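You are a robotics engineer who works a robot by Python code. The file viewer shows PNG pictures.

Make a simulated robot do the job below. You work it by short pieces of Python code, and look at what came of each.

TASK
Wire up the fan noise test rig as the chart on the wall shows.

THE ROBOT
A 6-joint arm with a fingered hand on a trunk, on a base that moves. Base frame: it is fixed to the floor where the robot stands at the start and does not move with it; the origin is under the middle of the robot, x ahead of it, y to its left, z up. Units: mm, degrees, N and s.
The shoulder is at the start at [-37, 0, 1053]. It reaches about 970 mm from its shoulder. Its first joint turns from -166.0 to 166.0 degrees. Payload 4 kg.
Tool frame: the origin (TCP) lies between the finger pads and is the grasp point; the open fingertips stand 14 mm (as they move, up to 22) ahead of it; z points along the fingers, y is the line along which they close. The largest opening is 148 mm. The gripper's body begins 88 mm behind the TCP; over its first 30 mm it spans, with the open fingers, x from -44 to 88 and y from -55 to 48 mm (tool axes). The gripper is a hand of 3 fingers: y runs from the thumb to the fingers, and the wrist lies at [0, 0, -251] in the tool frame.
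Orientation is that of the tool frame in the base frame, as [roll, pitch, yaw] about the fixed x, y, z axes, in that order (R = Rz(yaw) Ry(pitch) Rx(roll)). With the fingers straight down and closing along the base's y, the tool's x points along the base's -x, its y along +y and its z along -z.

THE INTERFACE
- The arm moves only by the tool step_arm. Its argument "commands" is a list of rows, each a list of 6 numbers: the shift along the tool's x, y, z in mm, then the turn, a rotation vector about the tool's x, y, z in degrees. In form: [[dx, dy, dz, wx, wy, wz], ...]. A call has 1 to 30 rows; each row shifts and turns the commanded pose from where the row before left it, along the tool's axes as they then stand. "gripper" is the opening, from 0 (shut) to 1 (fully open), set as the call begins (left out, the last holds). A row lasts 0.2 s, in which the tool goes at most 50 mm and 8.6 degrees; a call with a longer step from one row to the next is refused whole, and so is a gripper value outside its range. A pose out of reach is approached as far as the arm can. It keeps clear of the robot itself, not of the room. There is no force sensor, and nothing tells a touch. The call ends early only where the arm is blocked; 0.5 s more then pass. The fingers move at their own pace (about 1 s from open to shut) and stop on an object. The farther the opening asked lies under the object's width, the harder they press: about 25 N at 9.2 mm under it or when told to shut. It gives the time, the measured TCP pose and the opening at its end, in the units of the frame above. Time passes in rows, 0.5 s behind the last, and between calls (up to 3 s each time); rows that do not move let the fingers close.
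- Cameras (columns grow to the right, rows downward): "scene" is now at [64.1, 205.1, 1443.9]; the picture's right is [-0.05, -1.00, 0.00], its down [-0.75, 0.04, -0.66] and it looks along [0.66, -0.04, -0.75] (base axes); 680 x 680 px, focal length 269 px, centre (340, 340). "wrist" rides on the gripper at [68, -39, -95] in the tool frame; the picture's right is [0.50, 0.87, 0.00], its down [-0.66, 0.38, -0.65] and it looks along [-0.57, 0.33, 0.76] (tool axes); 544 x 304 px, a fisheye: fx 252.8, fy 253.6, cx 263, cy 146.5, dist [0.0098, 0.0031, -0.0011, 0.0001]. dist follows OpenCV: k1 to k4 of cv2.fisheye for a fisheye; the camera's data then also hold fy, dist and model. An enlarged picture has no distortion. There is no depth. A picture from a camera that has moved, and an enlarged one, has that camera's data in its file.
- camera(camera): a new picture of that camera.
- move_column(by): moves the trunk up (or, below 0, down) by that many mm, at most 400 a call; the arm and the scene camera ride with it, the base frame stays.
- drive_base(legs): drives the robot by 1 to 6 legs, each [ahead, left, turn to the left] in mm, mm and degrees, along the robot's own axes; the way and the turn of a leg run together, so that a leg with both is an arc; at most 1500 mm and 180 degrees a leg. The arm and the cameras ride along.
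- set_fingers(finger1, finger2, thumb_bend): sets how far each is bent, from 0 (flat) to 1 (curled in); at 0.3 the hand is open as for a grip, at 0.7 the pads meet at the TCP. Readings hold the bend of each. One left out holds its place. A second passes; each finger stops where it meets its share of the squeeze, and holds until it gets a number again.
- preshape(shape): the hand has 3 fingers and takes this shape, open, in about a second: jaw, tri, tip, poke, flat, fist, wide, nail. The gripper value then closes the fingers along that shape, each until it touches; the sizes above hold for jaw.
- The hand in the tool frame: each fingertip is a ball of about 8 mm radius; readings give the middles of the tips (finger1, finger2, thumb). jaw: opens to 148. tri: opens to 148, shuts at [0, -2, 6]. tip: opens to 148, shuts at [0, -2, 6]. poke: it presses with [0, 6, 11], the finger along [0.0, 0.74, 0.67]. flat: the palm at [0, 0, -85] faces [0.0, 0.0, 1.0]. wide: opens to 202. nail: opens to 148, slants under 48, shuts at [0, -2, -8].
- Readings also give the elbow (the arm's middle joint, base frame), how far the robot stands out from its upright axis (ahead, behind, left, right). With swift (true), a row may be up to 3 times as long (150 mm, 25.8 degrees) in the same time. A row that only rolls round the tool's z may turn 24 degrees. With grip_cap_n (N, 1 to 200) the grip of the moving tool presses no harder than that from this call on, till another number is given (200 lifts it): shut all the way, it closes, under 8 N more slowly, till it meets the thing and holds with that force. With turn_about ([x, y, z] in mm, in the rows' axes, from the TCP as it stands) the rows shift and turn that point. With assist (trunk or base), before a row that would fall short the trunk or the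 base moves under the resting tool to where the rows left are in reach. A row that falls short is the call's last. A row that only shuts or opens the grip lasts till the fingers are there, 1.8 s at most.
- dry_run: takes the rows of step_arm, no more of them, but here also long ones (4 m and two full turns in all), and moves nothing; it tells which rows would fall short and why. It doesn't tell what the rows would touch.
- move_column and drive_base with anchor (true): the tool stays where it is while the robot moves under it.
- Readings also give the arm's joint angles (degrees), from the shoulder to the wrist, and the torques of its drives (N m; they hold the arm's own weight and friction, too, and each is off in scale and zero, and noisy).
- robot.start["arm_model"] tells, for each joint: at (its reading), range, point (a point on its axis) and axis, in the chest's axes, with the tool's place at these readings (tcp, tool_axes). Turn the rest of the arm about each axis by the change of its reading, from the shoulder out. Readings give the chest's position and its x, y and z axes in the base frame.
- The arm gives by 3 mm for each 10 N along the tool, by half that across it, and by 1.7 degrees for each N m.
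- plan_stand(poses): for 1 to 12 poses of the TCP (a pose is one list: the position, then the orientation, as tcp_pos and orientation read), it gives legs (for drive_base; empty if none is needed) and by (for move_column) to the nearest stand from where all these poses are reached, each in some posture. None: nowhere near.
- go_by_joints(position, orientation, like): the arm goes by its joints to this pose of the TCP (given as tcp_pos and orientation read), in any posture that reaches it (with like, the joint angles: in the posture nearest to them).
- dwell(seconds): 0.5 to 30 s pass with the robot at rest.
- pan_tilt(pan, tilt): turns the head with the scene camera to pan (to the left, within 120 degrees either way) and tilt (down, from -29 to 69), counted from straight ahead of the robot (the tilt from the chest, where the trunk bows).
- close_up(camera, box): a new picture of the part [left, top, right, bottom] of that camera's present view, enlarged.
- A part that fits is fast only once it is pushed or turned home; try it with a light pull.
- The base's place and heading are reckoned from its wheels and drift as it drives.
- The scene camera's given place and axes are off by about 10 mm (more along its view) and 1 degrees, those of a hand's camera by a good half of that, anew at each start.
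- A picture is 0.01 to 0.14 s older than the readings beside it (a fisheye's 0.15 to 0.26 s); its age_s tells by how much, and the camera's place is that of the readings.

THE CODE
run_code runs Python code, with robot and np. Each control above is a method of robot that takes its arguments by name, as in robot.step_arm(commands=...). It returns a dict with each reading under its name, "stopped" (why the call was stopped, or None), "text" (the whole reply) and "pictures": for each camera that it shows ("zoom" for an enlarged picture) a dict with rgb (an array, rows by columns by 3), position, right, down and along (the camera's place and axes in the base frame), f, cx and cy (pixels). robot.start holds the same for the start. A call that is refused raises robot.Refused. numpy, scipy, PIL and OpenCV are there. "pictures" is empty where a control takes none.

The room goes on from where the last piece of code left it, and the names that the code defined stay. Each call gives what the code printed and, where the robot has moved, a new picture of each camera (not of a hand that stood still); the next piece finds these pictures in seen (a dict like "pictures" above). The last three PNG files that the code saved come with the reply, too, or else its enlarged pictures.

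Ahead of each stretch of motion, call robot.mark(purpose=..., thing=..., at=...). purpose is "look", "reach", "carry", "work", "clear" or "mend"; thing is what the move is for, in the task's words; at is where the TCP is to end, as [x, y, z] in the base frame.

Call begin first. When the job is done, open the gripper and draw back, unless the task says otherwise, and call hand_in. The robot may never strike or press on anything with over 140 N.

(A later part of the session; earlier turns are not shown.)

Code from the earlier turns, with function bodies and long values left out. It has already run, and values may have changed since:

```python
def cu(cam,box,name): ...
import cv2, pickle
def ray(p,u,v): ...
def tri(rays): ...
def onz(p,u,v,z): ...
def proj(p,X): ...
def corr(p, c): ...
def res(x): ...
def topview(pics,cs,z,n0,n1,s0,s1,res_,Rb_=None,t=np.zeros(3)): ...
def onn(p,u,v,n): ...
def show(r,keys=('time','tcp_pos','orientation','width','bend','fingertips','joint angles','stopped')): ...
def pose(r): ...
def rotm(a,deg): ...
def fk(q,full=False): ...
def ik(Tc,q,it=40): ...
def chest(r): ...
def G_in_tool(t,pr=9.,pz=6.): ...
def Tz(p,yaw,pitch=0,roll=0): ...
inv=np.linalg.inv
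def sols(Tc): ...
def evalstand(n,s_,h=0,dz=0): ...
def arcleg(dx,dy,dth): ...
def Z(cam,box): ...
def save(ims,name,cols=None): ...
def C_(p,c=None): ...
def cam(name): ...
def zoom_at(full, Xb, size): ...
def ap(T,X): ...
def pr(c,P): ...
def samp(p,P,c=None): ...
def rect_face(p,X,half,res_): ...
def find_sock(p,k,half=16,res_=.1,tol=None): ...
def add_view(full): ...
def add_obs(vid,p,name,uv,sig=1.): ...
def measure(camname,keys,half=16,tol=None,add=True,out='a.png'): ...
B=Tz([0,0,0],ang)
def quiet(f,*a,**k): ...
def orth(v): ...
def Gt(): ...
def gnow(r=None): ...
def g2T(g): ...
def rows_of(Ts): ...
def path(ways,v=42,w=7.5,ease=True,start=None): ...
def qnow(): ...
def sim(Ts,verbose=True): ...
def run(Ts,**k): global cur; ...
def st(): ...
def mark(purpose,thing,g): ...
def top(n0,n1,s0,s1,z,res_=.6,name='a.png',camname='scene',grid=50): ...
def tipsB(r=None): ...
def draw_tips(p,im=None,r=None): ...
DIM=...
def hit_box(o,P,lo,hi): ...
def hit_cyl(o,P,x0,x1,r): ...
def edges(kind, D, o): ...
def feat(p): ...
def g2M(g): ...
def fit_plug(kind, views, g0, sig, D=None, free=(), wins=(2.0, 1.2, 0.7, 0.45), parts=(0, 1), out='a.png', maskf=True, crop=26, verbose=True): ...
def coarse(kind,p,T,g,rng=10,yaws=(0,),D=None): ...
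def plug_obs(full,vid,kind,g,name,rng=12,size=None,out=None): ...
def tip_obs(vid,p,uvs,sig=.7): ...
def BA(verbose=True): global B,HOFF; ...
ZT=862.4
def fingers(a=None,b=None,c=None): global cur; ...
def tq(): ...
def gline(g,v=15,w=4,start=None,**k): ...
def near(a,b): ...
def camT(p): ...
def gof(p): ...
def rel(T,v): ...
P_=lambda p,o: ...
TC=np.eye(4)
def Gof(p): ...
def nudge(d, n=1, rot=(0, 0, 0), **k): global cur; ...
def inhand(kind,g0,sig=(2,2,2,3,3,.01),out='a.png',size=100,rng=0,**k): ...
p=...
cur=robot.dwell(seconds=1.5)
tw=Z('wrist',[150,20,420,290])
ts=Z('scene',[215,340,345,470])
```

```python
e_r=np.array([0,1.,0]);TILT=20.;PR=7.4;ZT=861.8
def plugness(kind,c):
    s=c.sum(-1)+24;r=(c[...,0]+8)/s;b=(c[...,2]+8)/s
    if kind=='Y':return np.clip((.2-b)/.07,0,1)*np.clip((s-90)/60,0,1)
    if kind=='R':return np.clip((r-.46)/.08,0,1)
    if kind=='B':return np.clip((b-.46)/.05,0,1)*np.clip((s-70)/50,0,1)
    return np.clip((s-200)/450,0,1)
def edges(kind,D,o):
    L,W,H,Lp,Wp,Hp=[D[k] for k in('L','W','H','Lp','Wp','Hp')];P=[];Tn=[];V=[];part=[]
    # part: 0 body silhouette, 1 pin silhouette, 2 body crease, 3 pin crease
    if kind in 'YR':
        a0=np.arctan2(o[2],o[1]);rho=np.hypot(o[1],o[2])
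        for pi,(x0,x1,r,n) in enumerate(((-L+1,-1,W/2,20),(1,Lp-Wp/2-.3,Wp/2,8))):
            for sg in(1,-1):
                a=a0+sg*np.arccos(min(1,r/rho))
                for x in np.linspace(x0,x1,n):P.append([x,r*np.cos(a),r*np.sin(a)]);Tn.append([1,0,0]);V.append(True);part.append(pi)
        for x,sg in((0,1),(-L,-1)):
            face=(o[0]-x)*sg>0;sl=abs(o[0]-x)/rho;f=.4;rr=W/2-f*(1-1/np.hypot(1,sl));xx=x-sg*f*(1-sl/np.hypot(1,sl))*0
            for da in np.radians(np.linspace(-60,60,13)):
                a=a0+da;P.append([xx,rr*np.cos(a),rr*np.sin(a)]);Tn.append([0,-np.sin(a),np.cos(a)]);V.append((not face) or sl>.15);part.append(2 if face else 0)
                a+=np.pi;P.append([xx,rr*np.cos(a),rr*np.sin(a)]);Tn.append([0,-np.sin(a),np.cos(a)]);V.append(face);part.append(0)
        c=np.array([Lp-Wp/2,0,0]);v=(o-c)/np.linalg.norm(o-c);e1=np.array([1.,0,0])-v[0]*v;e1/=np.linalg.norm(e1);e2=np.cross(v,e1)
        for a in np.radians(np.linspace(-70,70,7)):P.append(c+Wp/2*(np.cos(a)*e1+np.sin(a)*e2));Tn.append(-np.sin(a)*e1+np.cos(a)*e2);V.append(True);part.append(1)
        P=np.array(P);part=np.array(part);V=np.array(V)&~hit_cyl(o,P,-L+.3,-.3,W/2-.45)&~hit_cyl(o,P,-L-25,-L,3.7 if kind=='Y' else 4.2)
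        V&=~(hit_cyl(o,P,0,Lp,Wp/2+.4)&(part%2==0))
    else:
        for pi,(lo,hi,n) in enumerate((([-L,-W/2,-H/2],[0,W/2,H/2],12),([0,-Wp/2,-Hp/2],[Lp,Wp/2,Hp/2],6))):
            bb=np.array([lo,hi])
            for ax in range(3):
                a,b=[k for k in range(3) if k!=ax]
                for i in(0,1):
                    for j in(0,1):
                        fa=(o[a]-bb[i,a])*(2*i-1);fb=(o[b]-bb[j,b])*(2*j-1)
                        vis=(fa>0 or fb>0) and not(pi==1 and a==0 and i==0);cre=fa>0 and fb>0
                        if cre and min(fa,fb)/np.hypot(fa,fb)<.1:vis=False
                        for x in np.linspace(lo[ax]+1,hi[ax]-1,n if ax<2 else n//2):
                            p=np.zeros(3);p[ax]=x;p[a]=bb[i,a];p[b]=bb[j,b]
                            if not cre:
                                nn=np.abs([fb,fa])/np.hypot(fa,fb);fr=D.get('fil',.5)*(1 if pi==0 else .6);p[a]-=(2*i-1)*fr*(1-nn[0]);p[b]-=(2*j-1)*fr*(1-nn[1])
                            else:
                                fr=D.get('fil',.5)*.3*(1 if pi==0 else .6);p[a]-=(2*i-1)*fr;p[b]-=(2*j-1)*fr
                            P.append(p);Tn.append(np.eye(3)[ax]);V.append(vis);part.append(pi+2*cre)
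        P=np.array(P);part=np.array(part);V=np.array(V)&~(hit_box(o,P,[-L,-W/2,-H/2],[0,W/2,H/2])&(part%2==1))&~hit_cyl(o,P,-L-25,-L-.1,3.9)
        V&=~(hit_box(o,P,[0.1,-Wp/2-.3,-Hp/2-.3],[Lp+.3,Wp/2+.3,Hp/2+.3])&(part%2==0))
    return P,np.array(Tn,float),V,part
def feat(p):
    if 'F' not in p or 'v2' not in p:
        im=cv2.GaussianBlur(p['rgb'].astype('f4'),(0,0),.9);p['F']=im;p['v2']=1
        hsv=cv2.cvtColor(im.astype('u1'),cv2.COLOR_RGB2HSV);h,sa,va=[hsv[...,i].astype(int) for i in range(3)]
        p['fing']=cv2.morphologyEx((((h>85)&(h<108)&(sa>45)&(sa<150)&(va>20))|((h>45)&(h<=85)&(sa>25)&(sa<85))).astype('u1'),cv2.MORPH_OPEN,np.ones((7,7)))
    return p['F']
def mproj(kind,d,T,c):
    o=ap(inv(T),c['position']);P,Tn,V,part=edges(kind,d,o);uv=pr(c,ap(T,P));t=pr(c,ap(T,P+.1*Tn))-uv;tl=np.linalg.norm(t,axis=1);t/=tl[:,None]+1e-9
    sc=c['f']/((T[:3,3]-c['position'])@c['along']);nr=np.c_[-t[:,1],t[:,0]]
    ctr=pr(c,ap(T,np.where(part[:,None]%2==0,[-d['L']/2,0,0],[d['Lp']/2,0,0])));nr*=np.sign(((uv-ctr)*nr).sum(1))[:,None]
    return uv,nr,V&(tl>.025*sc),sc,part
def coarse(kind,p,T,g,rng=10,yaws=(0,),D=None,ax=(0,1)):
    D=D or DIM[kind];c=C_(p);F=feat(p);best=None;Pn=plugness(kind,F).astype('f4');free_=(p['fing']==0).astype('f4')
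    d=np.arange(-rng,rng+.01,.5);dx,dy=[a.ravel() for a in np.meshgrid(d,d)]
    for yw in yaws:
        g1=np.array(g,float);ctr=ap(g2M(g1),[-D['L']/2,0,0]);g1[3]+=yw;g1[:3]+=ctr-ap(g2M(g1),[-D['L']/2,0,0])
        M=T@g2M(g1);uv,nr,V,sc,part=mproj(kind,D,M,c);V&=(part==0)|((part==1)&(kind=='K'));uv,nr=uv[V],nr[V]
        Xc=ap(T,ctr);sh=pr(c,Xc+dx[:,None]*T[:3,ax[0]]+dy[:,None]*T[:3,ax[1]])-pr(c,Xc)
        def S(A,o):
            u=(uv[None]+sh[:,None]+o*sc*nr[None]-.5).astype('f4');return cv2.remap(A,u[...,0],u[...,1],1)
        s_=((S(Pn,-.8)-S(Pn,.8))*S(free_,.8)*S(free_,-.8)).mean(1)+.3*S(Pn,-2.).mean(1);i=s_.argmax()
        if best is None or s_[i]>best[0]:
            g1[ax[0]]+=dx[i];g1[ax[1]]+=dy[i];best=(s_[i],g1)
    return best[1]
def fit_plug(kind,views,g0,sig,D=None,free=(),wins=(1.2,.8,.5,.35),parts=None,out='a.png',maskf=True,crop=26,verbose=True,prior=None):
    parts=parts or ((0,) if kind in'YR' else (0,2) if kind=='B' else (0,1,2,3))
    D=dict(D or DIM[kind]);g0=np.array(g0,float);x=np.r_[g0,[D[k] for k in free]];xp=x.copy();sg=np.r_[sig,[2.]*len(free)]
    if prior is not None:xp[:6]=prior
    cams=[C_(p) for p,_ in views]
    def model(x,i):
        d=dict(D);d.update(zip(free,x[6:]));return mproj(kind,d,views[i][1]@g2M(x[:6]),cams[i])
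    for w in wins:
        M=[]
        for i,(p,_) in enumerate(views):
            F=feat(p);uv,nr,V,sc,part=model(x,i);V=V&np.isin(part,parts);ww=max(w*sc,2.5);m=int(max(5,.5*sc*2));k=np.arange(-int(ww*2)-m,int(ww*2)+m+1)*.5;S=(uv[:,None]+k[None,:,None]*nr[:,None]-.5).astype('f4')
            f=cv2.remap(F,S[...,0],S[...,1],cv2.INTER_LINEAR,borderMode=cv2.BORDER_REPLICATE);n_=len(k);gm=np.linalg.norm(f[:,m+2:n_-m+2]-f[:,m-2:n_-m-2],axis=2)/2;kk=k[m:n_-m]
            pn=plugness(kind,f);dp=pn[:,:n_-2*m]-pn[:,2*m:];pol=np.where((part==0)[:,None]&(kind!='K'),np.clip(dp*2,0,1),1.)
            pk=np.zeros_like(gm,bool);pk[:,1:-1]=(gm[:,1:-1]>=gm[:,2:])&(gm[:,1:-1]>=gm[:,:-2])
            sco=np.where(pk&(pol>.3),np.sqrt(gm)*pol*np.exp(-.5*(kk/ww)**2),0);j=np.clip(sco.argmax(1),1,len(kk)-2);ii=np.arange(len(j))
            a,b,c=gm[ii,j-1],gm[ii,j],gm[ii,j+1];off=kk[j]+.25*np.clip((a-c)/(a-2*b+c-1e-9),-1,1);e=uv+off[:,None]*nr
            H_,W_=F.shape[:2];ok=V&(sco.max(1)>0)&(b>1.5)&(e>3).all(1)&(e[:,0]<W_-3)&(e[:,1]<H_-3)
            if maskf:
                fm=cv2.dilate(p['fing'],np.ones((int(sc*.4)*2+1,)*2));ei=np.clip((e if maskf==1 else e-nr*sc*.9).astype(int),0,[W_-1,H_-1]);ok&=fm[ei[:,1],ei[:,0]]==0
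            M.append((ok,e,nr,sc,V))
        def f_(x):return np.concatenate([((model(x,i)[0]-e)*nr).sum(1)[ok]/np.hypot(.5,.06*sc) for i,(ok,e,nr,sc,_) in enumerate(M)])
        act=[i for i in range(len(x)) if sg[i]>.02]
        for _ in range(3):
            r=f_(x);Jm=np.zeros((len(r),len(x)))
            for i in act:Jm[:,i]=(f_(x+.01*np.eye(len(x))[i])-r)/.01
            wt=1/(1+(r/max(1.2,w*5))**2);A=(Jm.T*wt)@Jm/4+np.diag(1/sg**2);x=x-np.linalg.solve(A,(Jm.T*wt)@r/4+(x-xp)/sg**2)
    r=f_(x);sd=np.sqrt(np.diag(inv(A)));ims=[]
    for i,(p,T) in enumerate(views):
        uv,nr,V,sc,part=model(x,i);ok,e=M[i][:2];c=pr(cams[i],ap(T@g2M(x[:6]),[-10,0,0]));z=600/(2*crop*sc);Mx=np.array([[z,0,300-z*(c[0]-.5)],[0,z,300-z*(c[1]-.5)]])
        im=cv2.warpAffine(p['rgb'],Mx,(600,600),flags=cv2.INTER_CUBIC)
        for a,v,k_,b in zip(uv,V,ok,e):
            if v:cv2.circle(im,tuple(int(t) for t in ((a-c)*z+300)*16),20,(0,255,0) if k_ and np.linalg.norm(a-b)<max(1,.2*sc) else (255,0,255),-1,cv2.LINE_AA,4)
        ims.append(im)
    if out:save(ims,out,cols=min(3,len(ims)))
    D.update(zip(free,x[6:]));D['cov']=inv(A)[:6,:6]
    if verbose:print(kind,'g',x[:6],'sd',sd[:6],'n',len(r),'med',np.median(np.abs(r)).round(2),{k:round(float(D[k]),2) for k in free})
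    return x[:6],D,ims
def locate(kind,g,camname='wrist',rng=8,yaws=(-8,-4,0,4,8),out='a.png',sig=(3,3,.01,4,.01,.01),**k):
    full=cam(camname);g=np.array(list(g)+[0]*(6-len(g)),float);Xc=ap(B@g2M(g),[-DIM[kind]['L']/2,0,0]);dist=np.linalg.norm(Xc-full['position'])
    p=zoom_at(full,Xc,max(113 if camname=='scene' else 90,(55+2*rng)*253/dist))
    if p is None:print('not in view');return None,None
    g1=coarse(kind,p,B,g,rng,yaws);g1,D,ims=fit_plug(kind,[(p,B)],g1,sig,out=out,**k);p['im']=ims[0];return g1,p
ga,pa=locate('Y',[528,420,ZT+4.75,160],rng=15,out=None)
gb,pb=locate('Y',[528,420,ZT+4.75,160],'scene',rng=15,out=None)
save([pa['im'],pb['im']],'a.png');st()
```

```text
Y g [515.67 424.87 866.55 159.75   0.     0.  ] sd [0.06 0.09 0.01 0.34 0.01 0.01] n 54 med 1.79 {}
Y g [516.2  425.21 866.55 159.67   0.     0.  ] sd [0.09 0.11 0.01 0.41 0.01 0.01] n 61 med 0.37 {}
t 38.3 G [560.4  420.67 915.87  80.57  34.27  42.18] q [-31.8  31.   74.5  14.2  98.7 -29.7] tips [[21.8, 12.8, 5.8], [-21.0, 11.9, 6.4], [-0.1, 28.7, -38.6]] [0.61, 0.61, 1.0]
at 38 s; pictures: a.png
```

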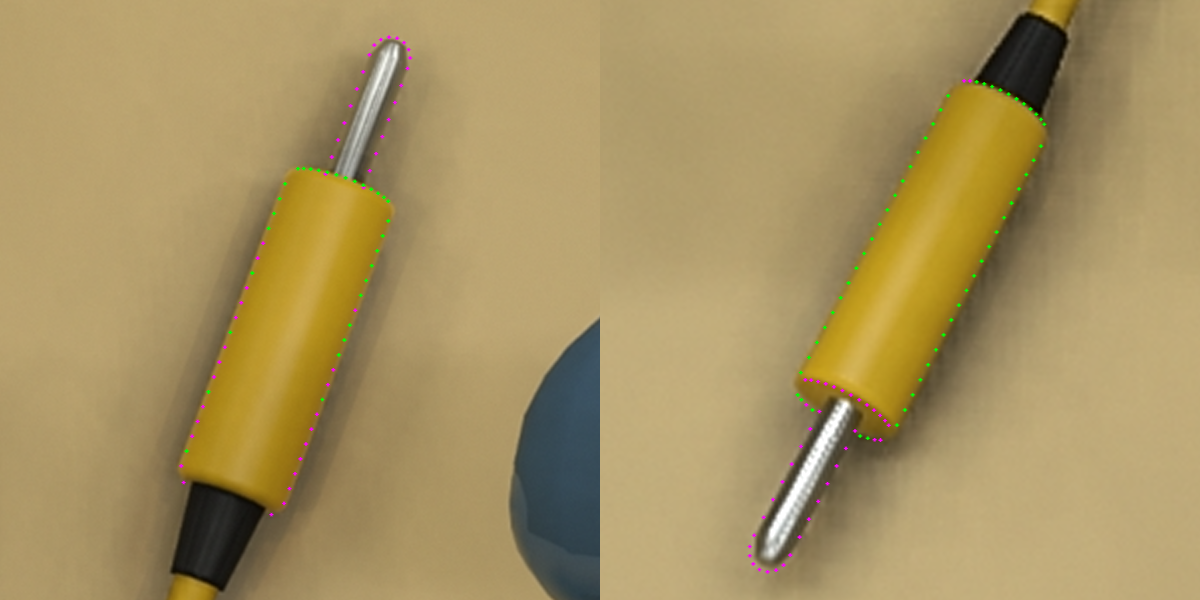

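```python
DIM['Y'].update(W=10.,H=10.)
for p in(pa,pb):fit_plug('Y',[(p,B)],ga,[3,3,.01,3,.01,.01],free=('L','W'),out=None)
tgt=ap(g2M(ga),[-17,0,0])
mark('reach','yellow cable, first plug',[tgt[0],tgt[1],870,159.7])
Ts=path([[tgt[0]+8,tgt[1]-3,912,140,10,12],[tgt[0],tgt[1],890,159.7,0,0]],w=8);ok,Q=sim(Ts)
if ok:
    run(Ts,grip_cap_n=18)
    g,p=inhand('Y',[17,0,-23.5,0,0,0],sig=(3,3,1,3,.01,.01),rng=6)
```

```text
Y g [515.73 424.84 866.55 159.8    0.     0.  ] sd [0.06 0.07 0.01 0.25 0.01 0.01] n 56 med 0.18 {'L': 27.39, 'W': 9.9}
Y g [516.46 425.13 866.55 159.62   0.     0.  ] sd [0.12 0.11 0.01 0.41 0.01 0.01] n 61 med 0.24 {'L': 27.6, 'W': 9.52}
sim ok True n 15 end [ -36.   16.   99.   10.   67. -129.    0.] min [ -41.   15.   74.   -2.   67. -129.    0.] max [-32.  31.  99.  14.  99. -30.   0.] min|J6| 67.0 maxstep [ 2.  2.  3.  3.  3. 10.]
t 41.7 G [531.65 417.89 892.04 159.94  -0.     0.  ] q [ -35.2   15.8   99.2   10.4   67.3 -129.9] tips [[21.8, 12.8, 5.8], [-20.8, 13.3, 6.6], [-0.4, 28.0, -38.1]] [0.61, 0.61, 1.0]
Y g [ 20.06  -1.56 -25.99   0.41   0.     0.  ] sd [0.49 0.3  0.45 0.22 0.01 0.01] n 55 med 0.34 {}
at 42 s; pictures: scene, wrist, a.png
```

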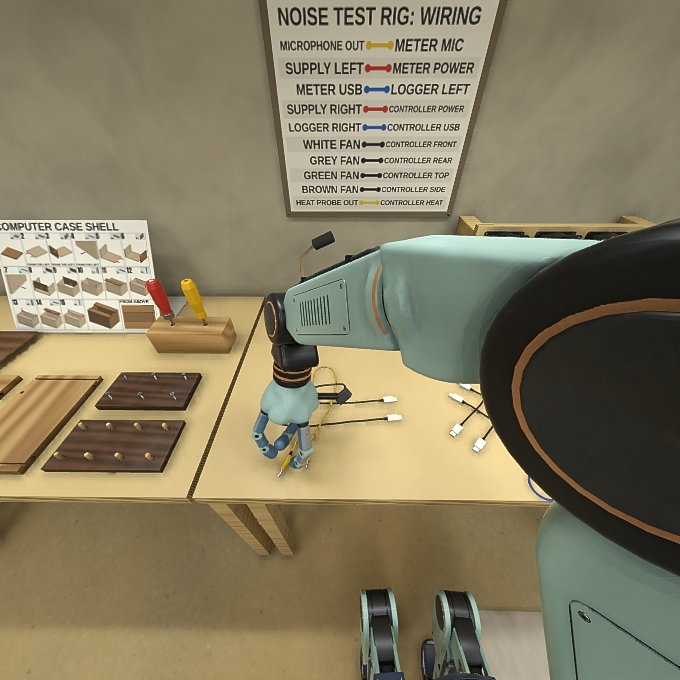

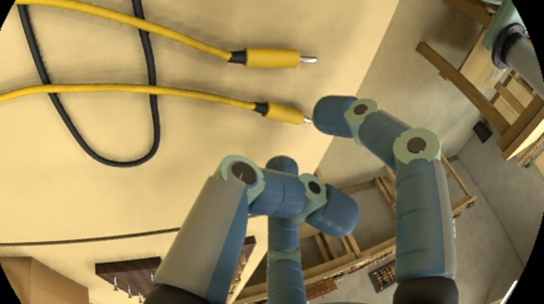

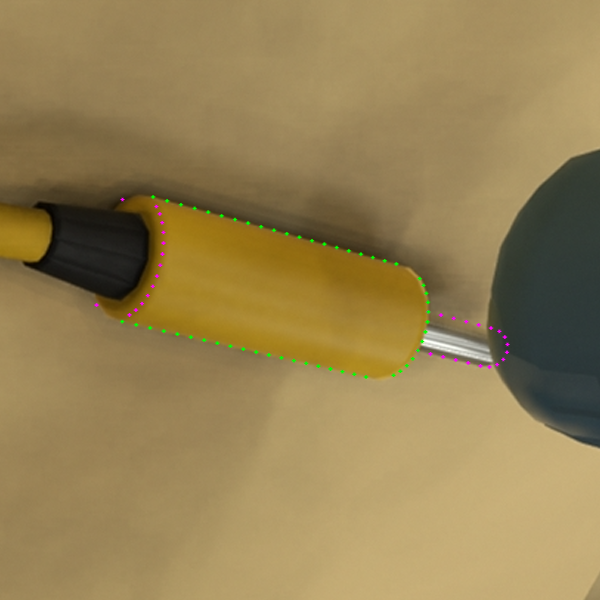

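```python
def nudgeG(d,n=1,rot=(0,0,0),**k):
    R=(inv(B)@pose(cur)@Gt())[:3,:3];return nudge(R@np.array(d,float),n,R@np.array(rot,float),**k)
nudgeG([2.8,-1.4,-21.7],2);tq()
g,pb=inhand('Y',[17.2,0,-4,0.4,0,0],sig=(3,3,1,3,.01,.01),rng=3)
def tipsP(p,r=None):return ap(camT(p)@inv(TC),np.array((r or cur)['fingertips']))
def draw_tips(p,im=None,r=None):
    im=p['rgb'].copy() if im is None else im;c=C_(p)
    for X in (tipsP(p,r) if p['cam']=='wrist' else tipsB(r)):
        uv=pr(c,X);rad=8*c['f']/((X-c['position'])@c['along'])
        cv2.circle(im,tuple(int(v*16) for v in uv-.5),int(rad*16),(0,255,0),1,cv2.LINE_AA,4)
    return im
save(cv2.resize(draw_tips(Z('wrist',[245,85,365,205])),(800,800)),'b.png')
```

```text
t 42.6 G [528.44 420.21 869.55 159.84  -0.1    0.  ] q [ -35.3   17.4  100.6   10.7   64.3 -130.4] tips [[21.8, 12.8, 5.8], [-20.8, 13.3, 6.6], [-0.4, 28.0, -38.1]] [0.61, 0.61, 0.99]
tq [ -1.88 -15.78  -6.5    0.26   0.21   0.09]
Y g [17.39  0.57 -5.45  0.14  0.    0.  ] sd [0.44 0.26 0.33 0.21 0.01 0.01] n 55 med 0.23 {}
at 43 s; pictures: scene, wrist, a.png, b.png
```

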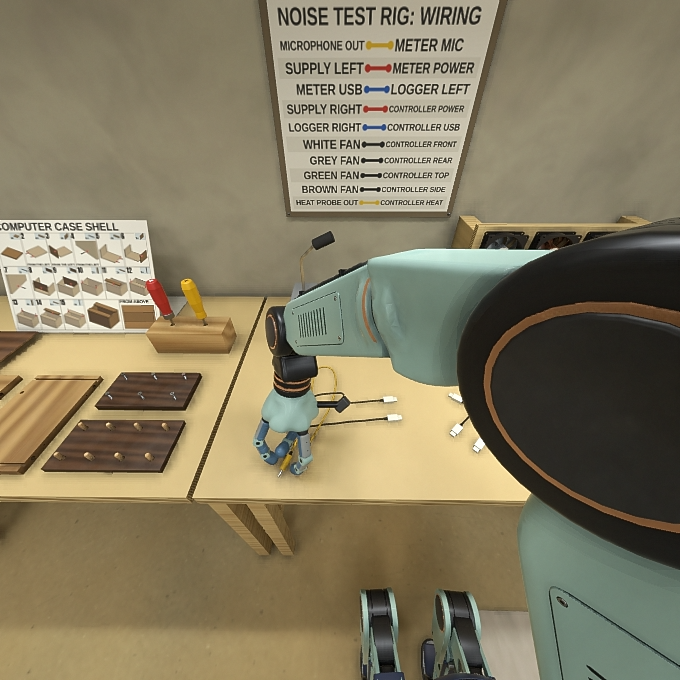

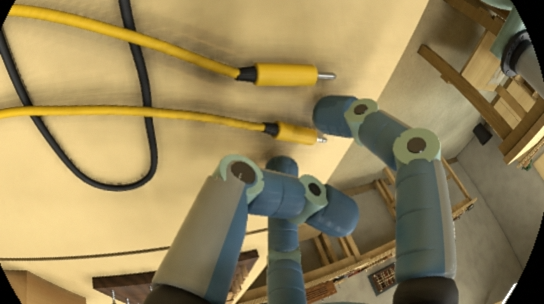

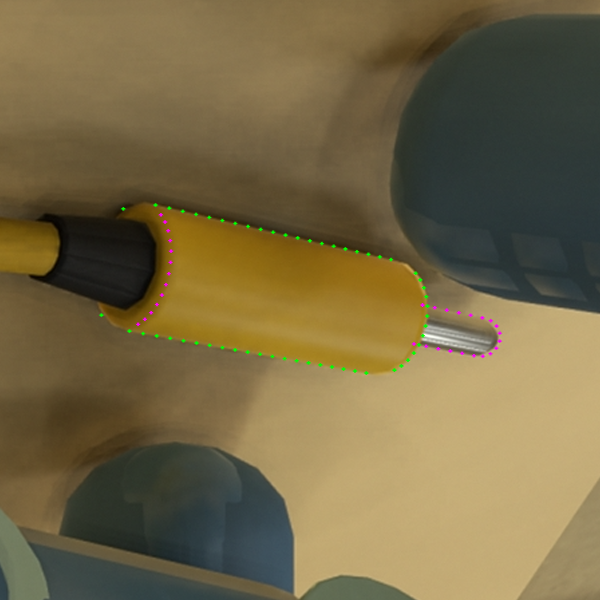

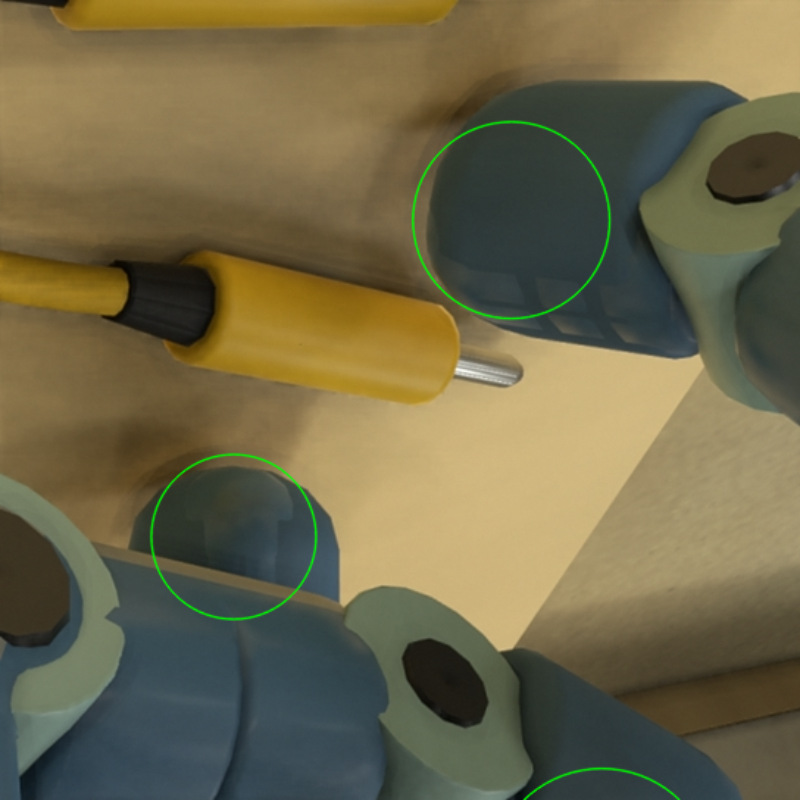

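```python
nudgeG([0,0.3,-.9]);tq()
fingers(.68,None,.68);tq()
cur=robot.dwell(seconds=.5);st();tq()
g,p=inhand('Y',[17.2,0,-4,0.4,0,0],sig=(3,3,1,5,3,.01),rng=3)
save(cv2.resize(draw_tips(Z('wrist',[245,85,365,205])),(800,800)),'b.png')
```

```text
t 43.3 G [530.53 420.43 869.25 159.84  -0.1    0.  ] q [ -35.3   17.6  100.6   10.7   64.1 -130.4] tips [[21.8, 12.8, 5.8], [-20.8, 13.3, 6.6], [-0.4, 28.0, -38.1]] [0.61, 0.61, 0.99]
tq [ -1.74 -16.66  -6.15   0.26   0.24   0.08]
t 44.5 G [529.76 421.26 872.07 159.74  -0.2   -0.2 ] q [ -35.2   17.3  100.4   10.9   64.4 -130.6] tips [[6.4, 2.2, 4.3], [-13.3, 7.9, 8.0], [-0.4, 28.0, -38.1]] [0.71, 0.65, 1.0]
tips in G [[-5.5, 6.4, -0.2], [1.2, -13.3, -1.7], [4.3, -0.4, 48.5]]
tq [ -0.17 -13.38  -4.07  -0.65  -0.33   0.06]
t 45.0 G [529.83 421.44 872.05 159.84  -0.1   -0.4 ] q [ -35.2   17.3  100.5   11.    64.3 -130.6] tips [[11.3, 8.9, 5.1], [-13.3, 7.9, 8.0], [-0.3, 27.3, -41.2]] [0.67, 0.65, 1.0]
tq [ -0.19 -12.99  -3.88  -0.8   -0.04   0.09]
Y g [13.61  2.41 -5.27 11.8  -1.15  0.  ] sd [0.44 0.67 0.68 1.94 1.92 0.01] n 29 med 0.38 {}
at 46 s; pictures: scene, wrist, a.png, b.png
```

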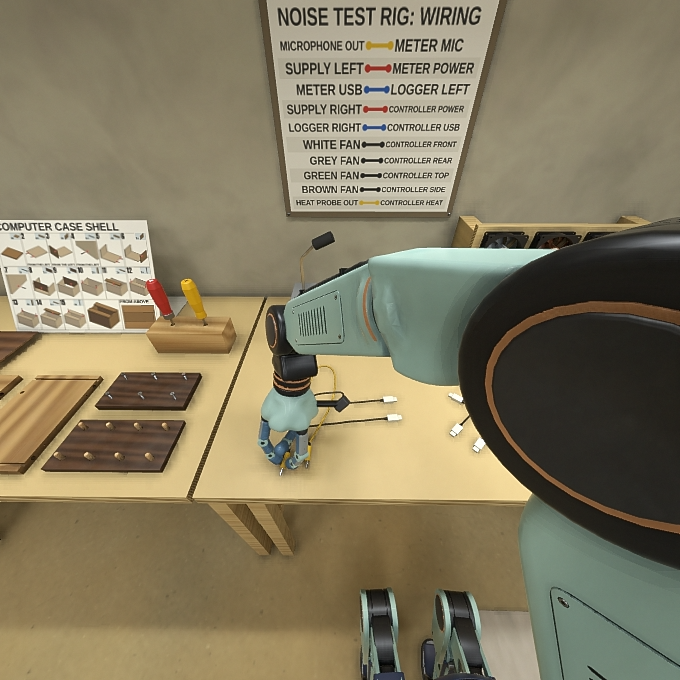

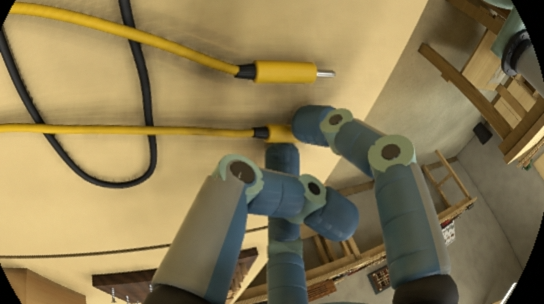

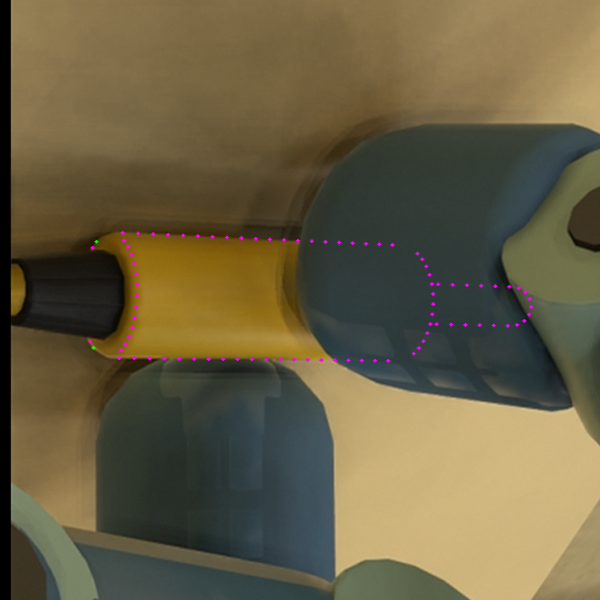

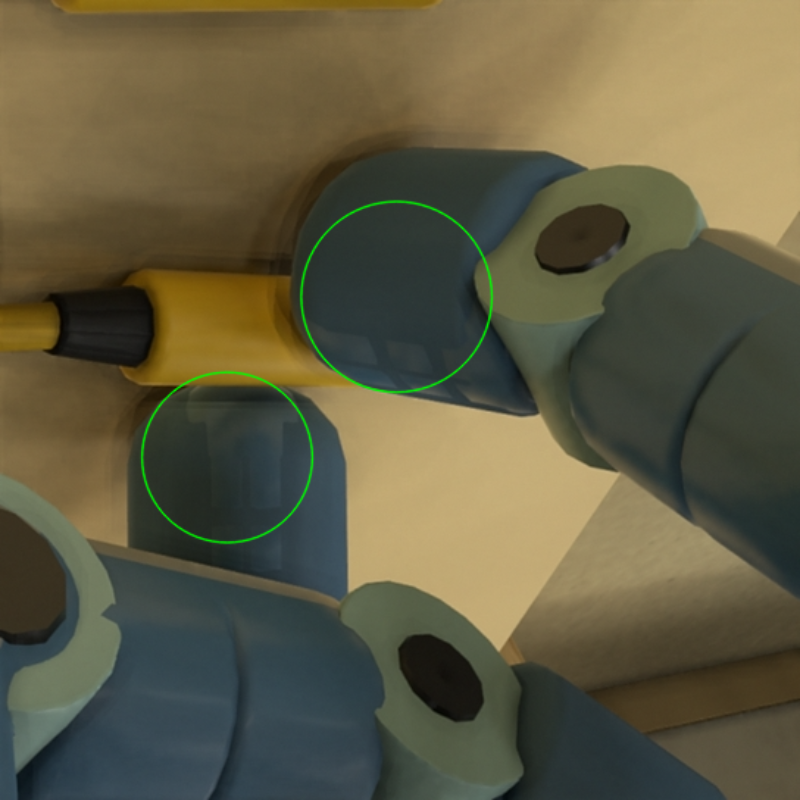

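```python
mark('carry','yellow plug to METER MIC',[903,331,900,0])
nudge([0,0,36],5);tq()
tw=Z('wrist',[235,80,355,200]);ts=Z('scene',[230,395,343,508])
save([cv2.resize(draw_tips(tw),(680,680)),ts],'b.png')
```

```text
t 46.9 G [529.42 419.99 904.95 159.74  -0.1   -0.1 ] q [ -35.8   14.9   98.3   10.3   68.9 -128.9] tips [[9.5, 5.7, 5.3], [-9.9, 1.9, 6.6], [-0.2, 27.5, -41.8]] [0.67, 0.69, 1.0]
tq [ -1.82 -15.44  -6.77   0.3    0.32   0.05]
at 47 s; pictures: scene, wrist, b.png
```

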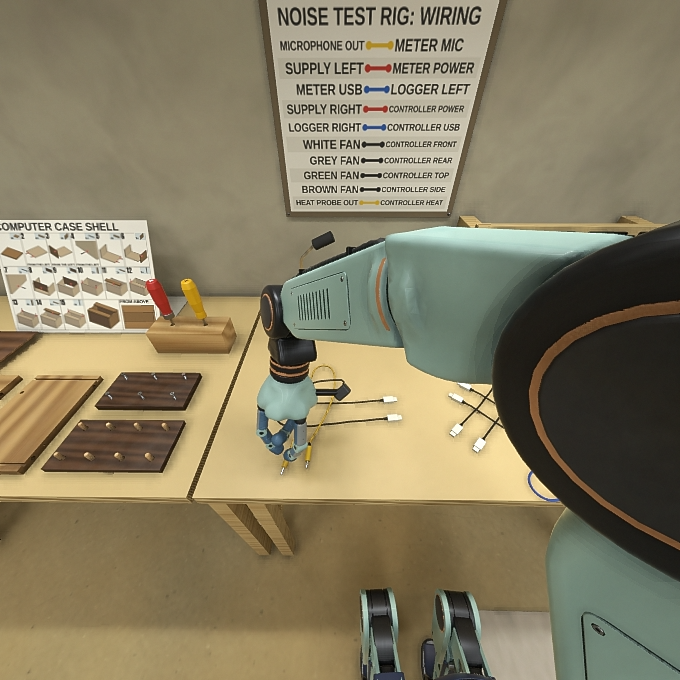

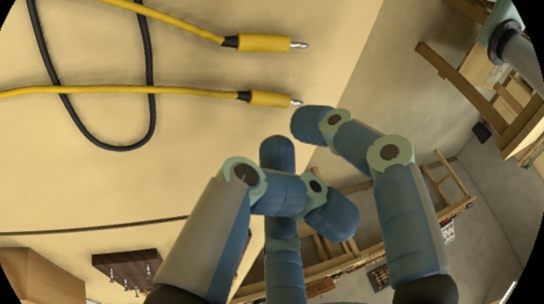

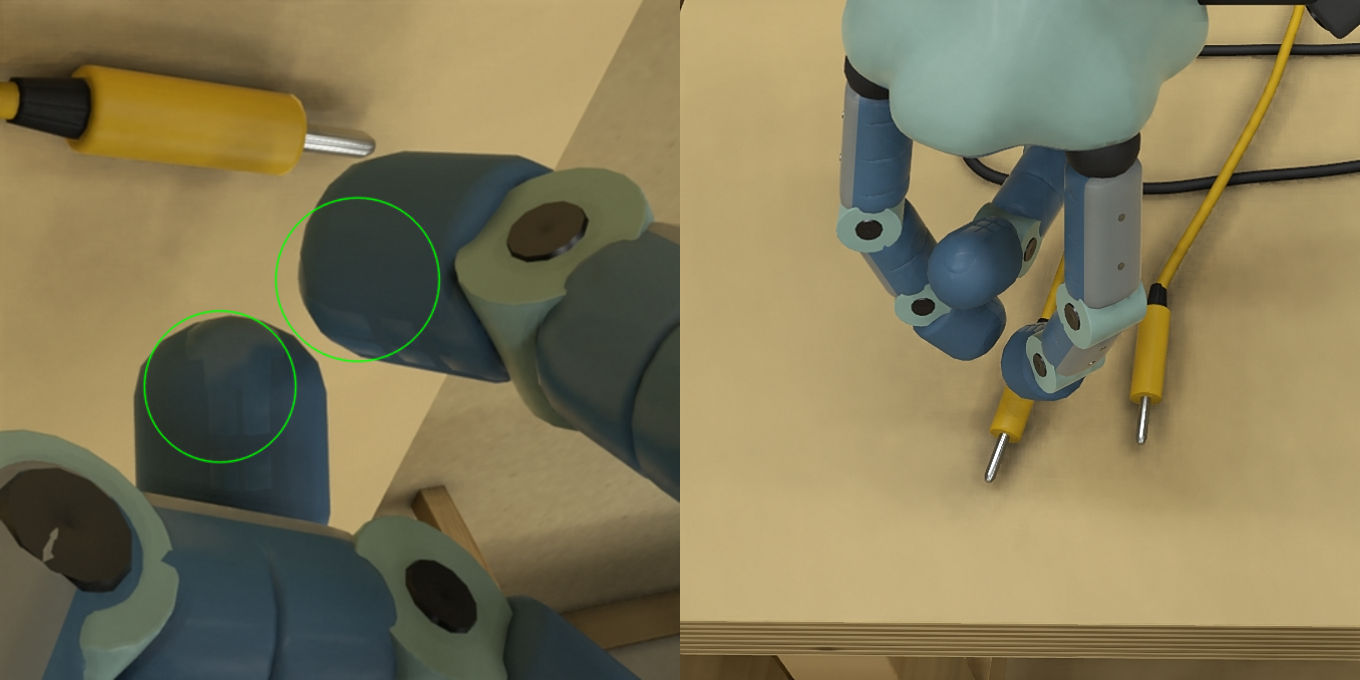

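```python
DIM['Y'].update(L=27.6,W=10.,H=10.)
mark('mend','yellow cable, first plug',[530,420,870,165])
fingers(.62,None,.62)
g,p=inhand('Y',[17,0,-38.5,5,0,0],sig=(3,3,.5,5,.01,.01),rng=8,size=120)
pin=ap(g2M(g),[-16,0,0]);print(pin)
nudgeG([pin[0],pin[1],pin[2]+4.8],3,rot=(0,0,g[3]));tq()
g,pb=inhand('Y',[16,0,-4.8,0,0,0],sig=(3,3,.5,3,.01,.01),rng=3)
```

```text
t 48.2 G [529.68 420.11 904.75 159.74  -0.1   -0.1 ] q [ -35.8   14.9   98.3   10.3   68.9 -128.9] tips [[18.8, 11.7, 6.6], [-20.2, 11.8, 6.1], [-0.2, 27.5, -41.8]] [0.62, 0.62, 1.0]
tips in G [[4.2, 18.8, 0.9], [4.2, -20.2, 1.4], [2.5, -0.2, 51.8]]
Y g [ 12.13   1.63 -39.16   8.86   0.     0.  ] sd [0.27 0.19 0.32 0.27 0.01 0.01] n 57 med 0.49 {}
[ -3.68  -0.84 -39.16]
t 49.3 G [534.02 420.16 869.77 168.64  -0.2    0.1 ] q [ -36.1   19.5   97.3    8.4   67.7 -136.7] tips [[20.7, 11.0, 5.7], [-20.2, 11.8, 6.1], [-0.1, 28.8, -38.4]] [0.62, 0.62, 1.0]
tq [ -2.25 -16.65  -6.52   0.2    0.16   0.1 ]
Y g [16.1   0.82 -5.07  0.5   0.    0.  ] sd [0.36 0.22 0.28 0.23 0.01 0.01] n 51 med 0.16 {}
at 49 s; pictures: scene, wrist, a.png
```

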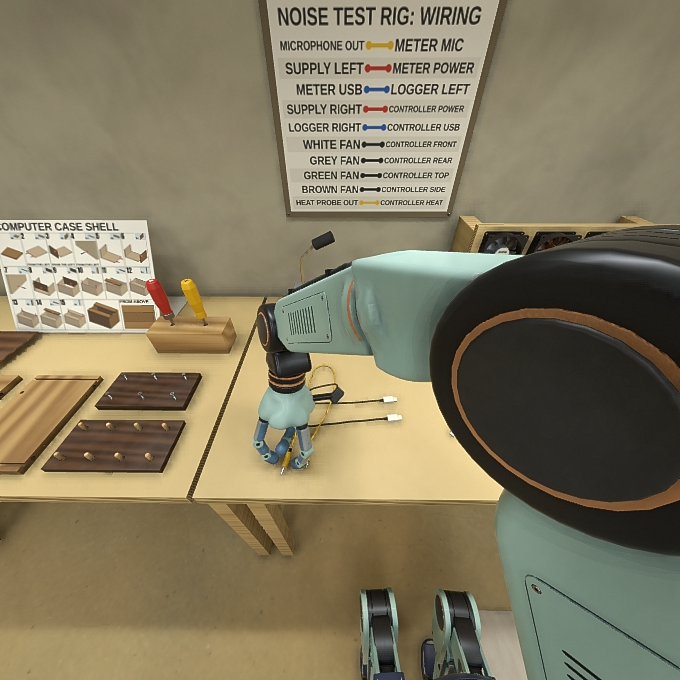

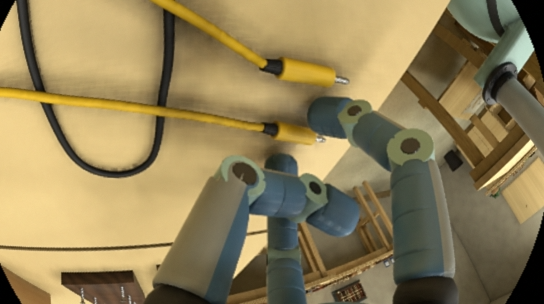

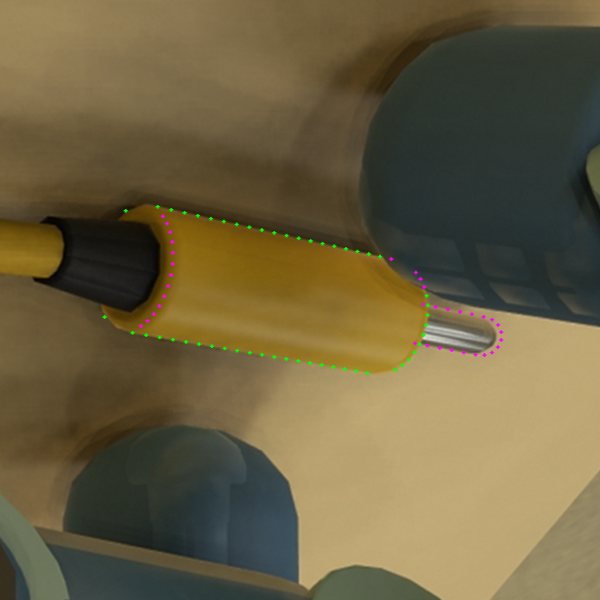

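```python
nudgeG([0,0.6,.6],grip_cap_n=25);tq()
fingers(.72,None,.72);tq()
cur=robot.dwell(seconds=.5);st();tq()
tw=Z('wrist',[235,80,355,200]);ts=Z('scene',[230,395,343,508])
save([cv2.resize(draw_tips(tw),(680,680)),ts],'b.png')
```

```text
t 49.8 G [534.61 419.42 870.57 168.64  -0.2    0.1 ] q [ -36.    19.3   97.4    8.4   67.7 -136.7] tips [[20.7, 11.0, 5.7], [-20.2, 11.8, 6.1], [-0.1, 28.8, -38.4]] [0.62, 0.62, 1.0]
tq [ -1.59 -16.99  -5.93   0.24   0.31   0.04]
t 51.1 G [534.77 419.58 871.07 168.64  -0.2    0.1 ] q [ -36.    19.2   97.3    8.4   67.9 -136.7] tips [[7.8, 2.3, 5.1], [-9.0, 2.5, 5.8], [0.1, 28.3, -40.1]] [0.7, 0.7, 1.0]
tips in G [[-5.1, 7.8, -0.9], [-4.7, -9.0, -1.5], [3.9, 0.1, 50.5]]
tq [ -1.29 -15.64  -5.85  -0.02  -0.05   0.04]
t 51.6 G [535.28 419.5  870.75 168.64  -0.1    0.1 ] q [ -36.    19.2   97.3    8.4   67.8 -136.7] tips [[8.3, 4.0, 6.1], [-9.3, 4.1, 5.8], [-0.7, 28.1, -40.3]] [0.7, 0.69, 1.0]
tq [ -1.93 -15.92  -5.33   0.2    0.32   0.09]
at 52 s; pictures: scene, wrist, b.png
```

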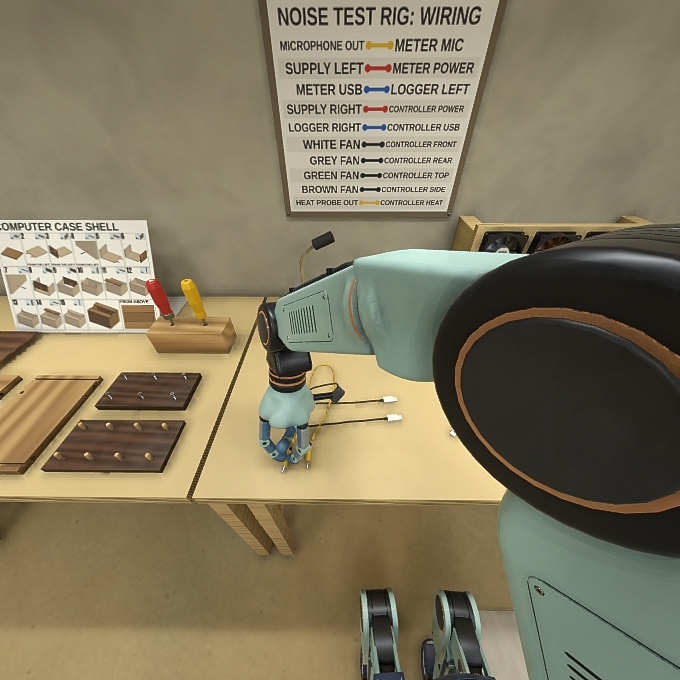

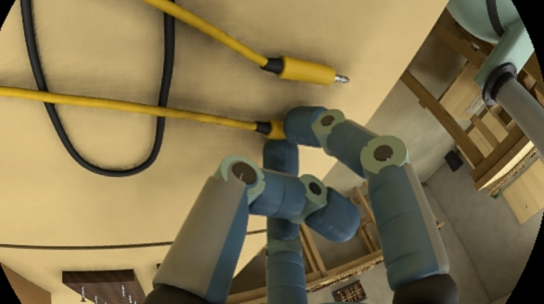

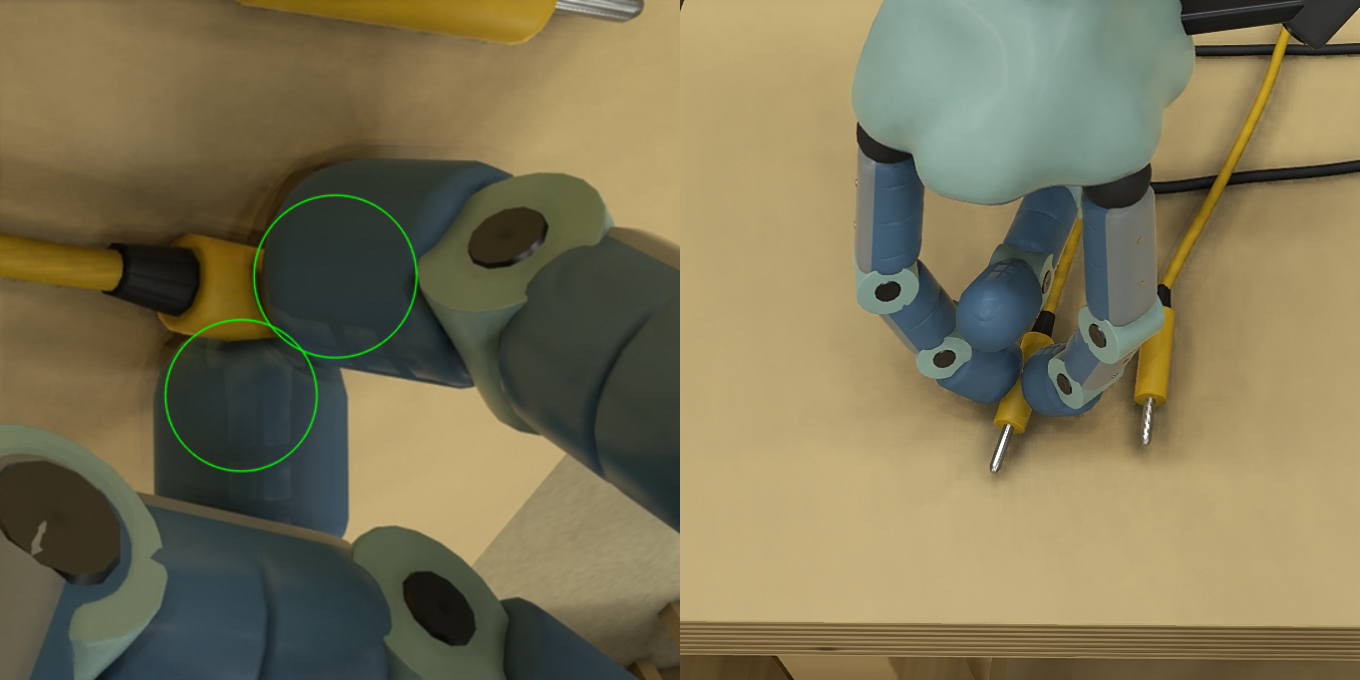

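```python
nudge([0,0,16],3);tq()
tw=Z('wrist',[235,80,355,200]);ts=Z('scene',[230,395,343,508])
save([cv2.resize(draw_tips(tw),(680,680)),ts],'b.png')
```

```text
t 52.6 G [532.2  418.9  887.17 168.64  -0.2    0.1 ] q [ -36.3   18.    96.5    8.3   69.9 -136.1] tips [[8.3, 4.0, 6.1], [-8.2, 5.1, 5.1], [-0.7, 28.1, -40.3]] [0.69, 0.69, 1.0]
tq [ -1.84 -16.73  -6.31   0.26   0.33   0.08]
at 53 s; pictures: scene, wrist, b.png
```

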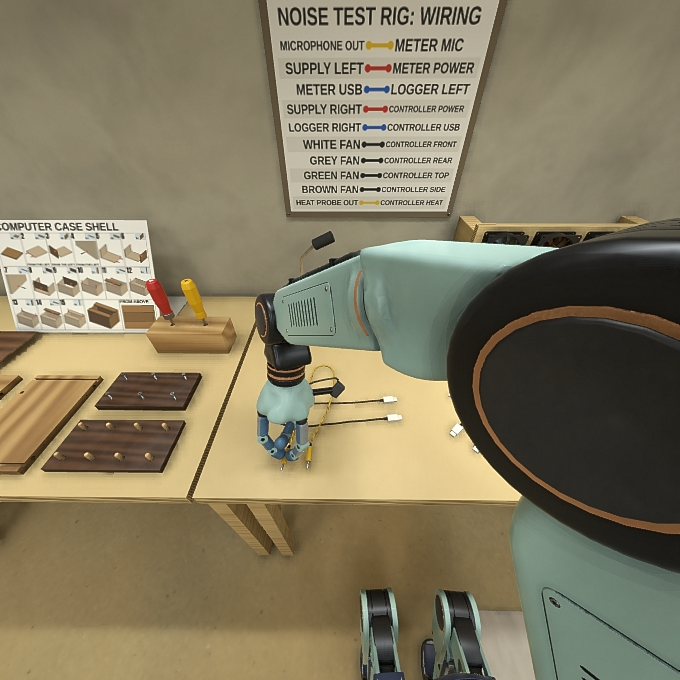

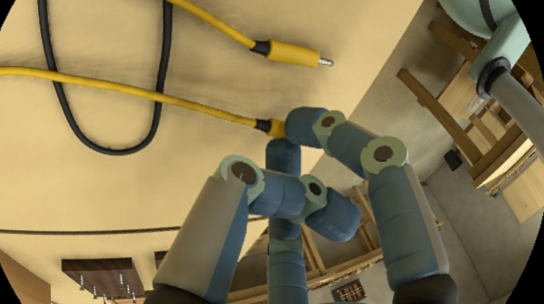

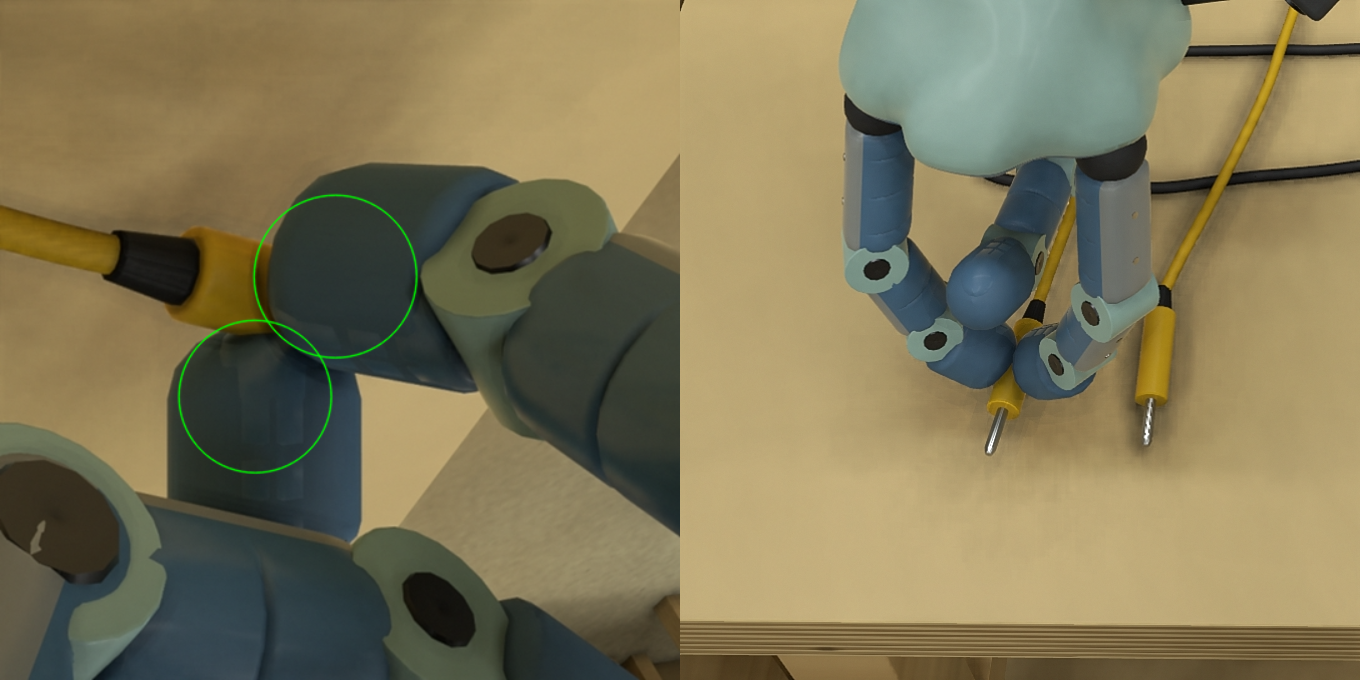

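```python
G=Gof(tw)
g,D,_=fit_plug('Y',[(tw,G),(ts,G)],[15,0,-6.5,0,-4,0],[3,3,3,5,8,.01],wins=(2.5,1.5,.8,.5,.35),maskf=2)
print(ap(inv(Gt()),np.array(cur['fingertips'])))
tz=Z('scene',[265,430,315,480]);save(cv2.resize(draw_tips(tz),(800,800)),'b.png')
```

```text
Y g [15.45  0.48 -6.78  3.49 -4.41  0.  ] sd [0.52 0.45 1.25 2.08 3.72 0.01] n 26 med 0.81 {}
[[-3.16  8.3  -1.26]
 [-2.47 -8.2   0.06]
 [ 3.62 -0.7  50.59]]
at 53 s; pictures: a.png, b.png
```

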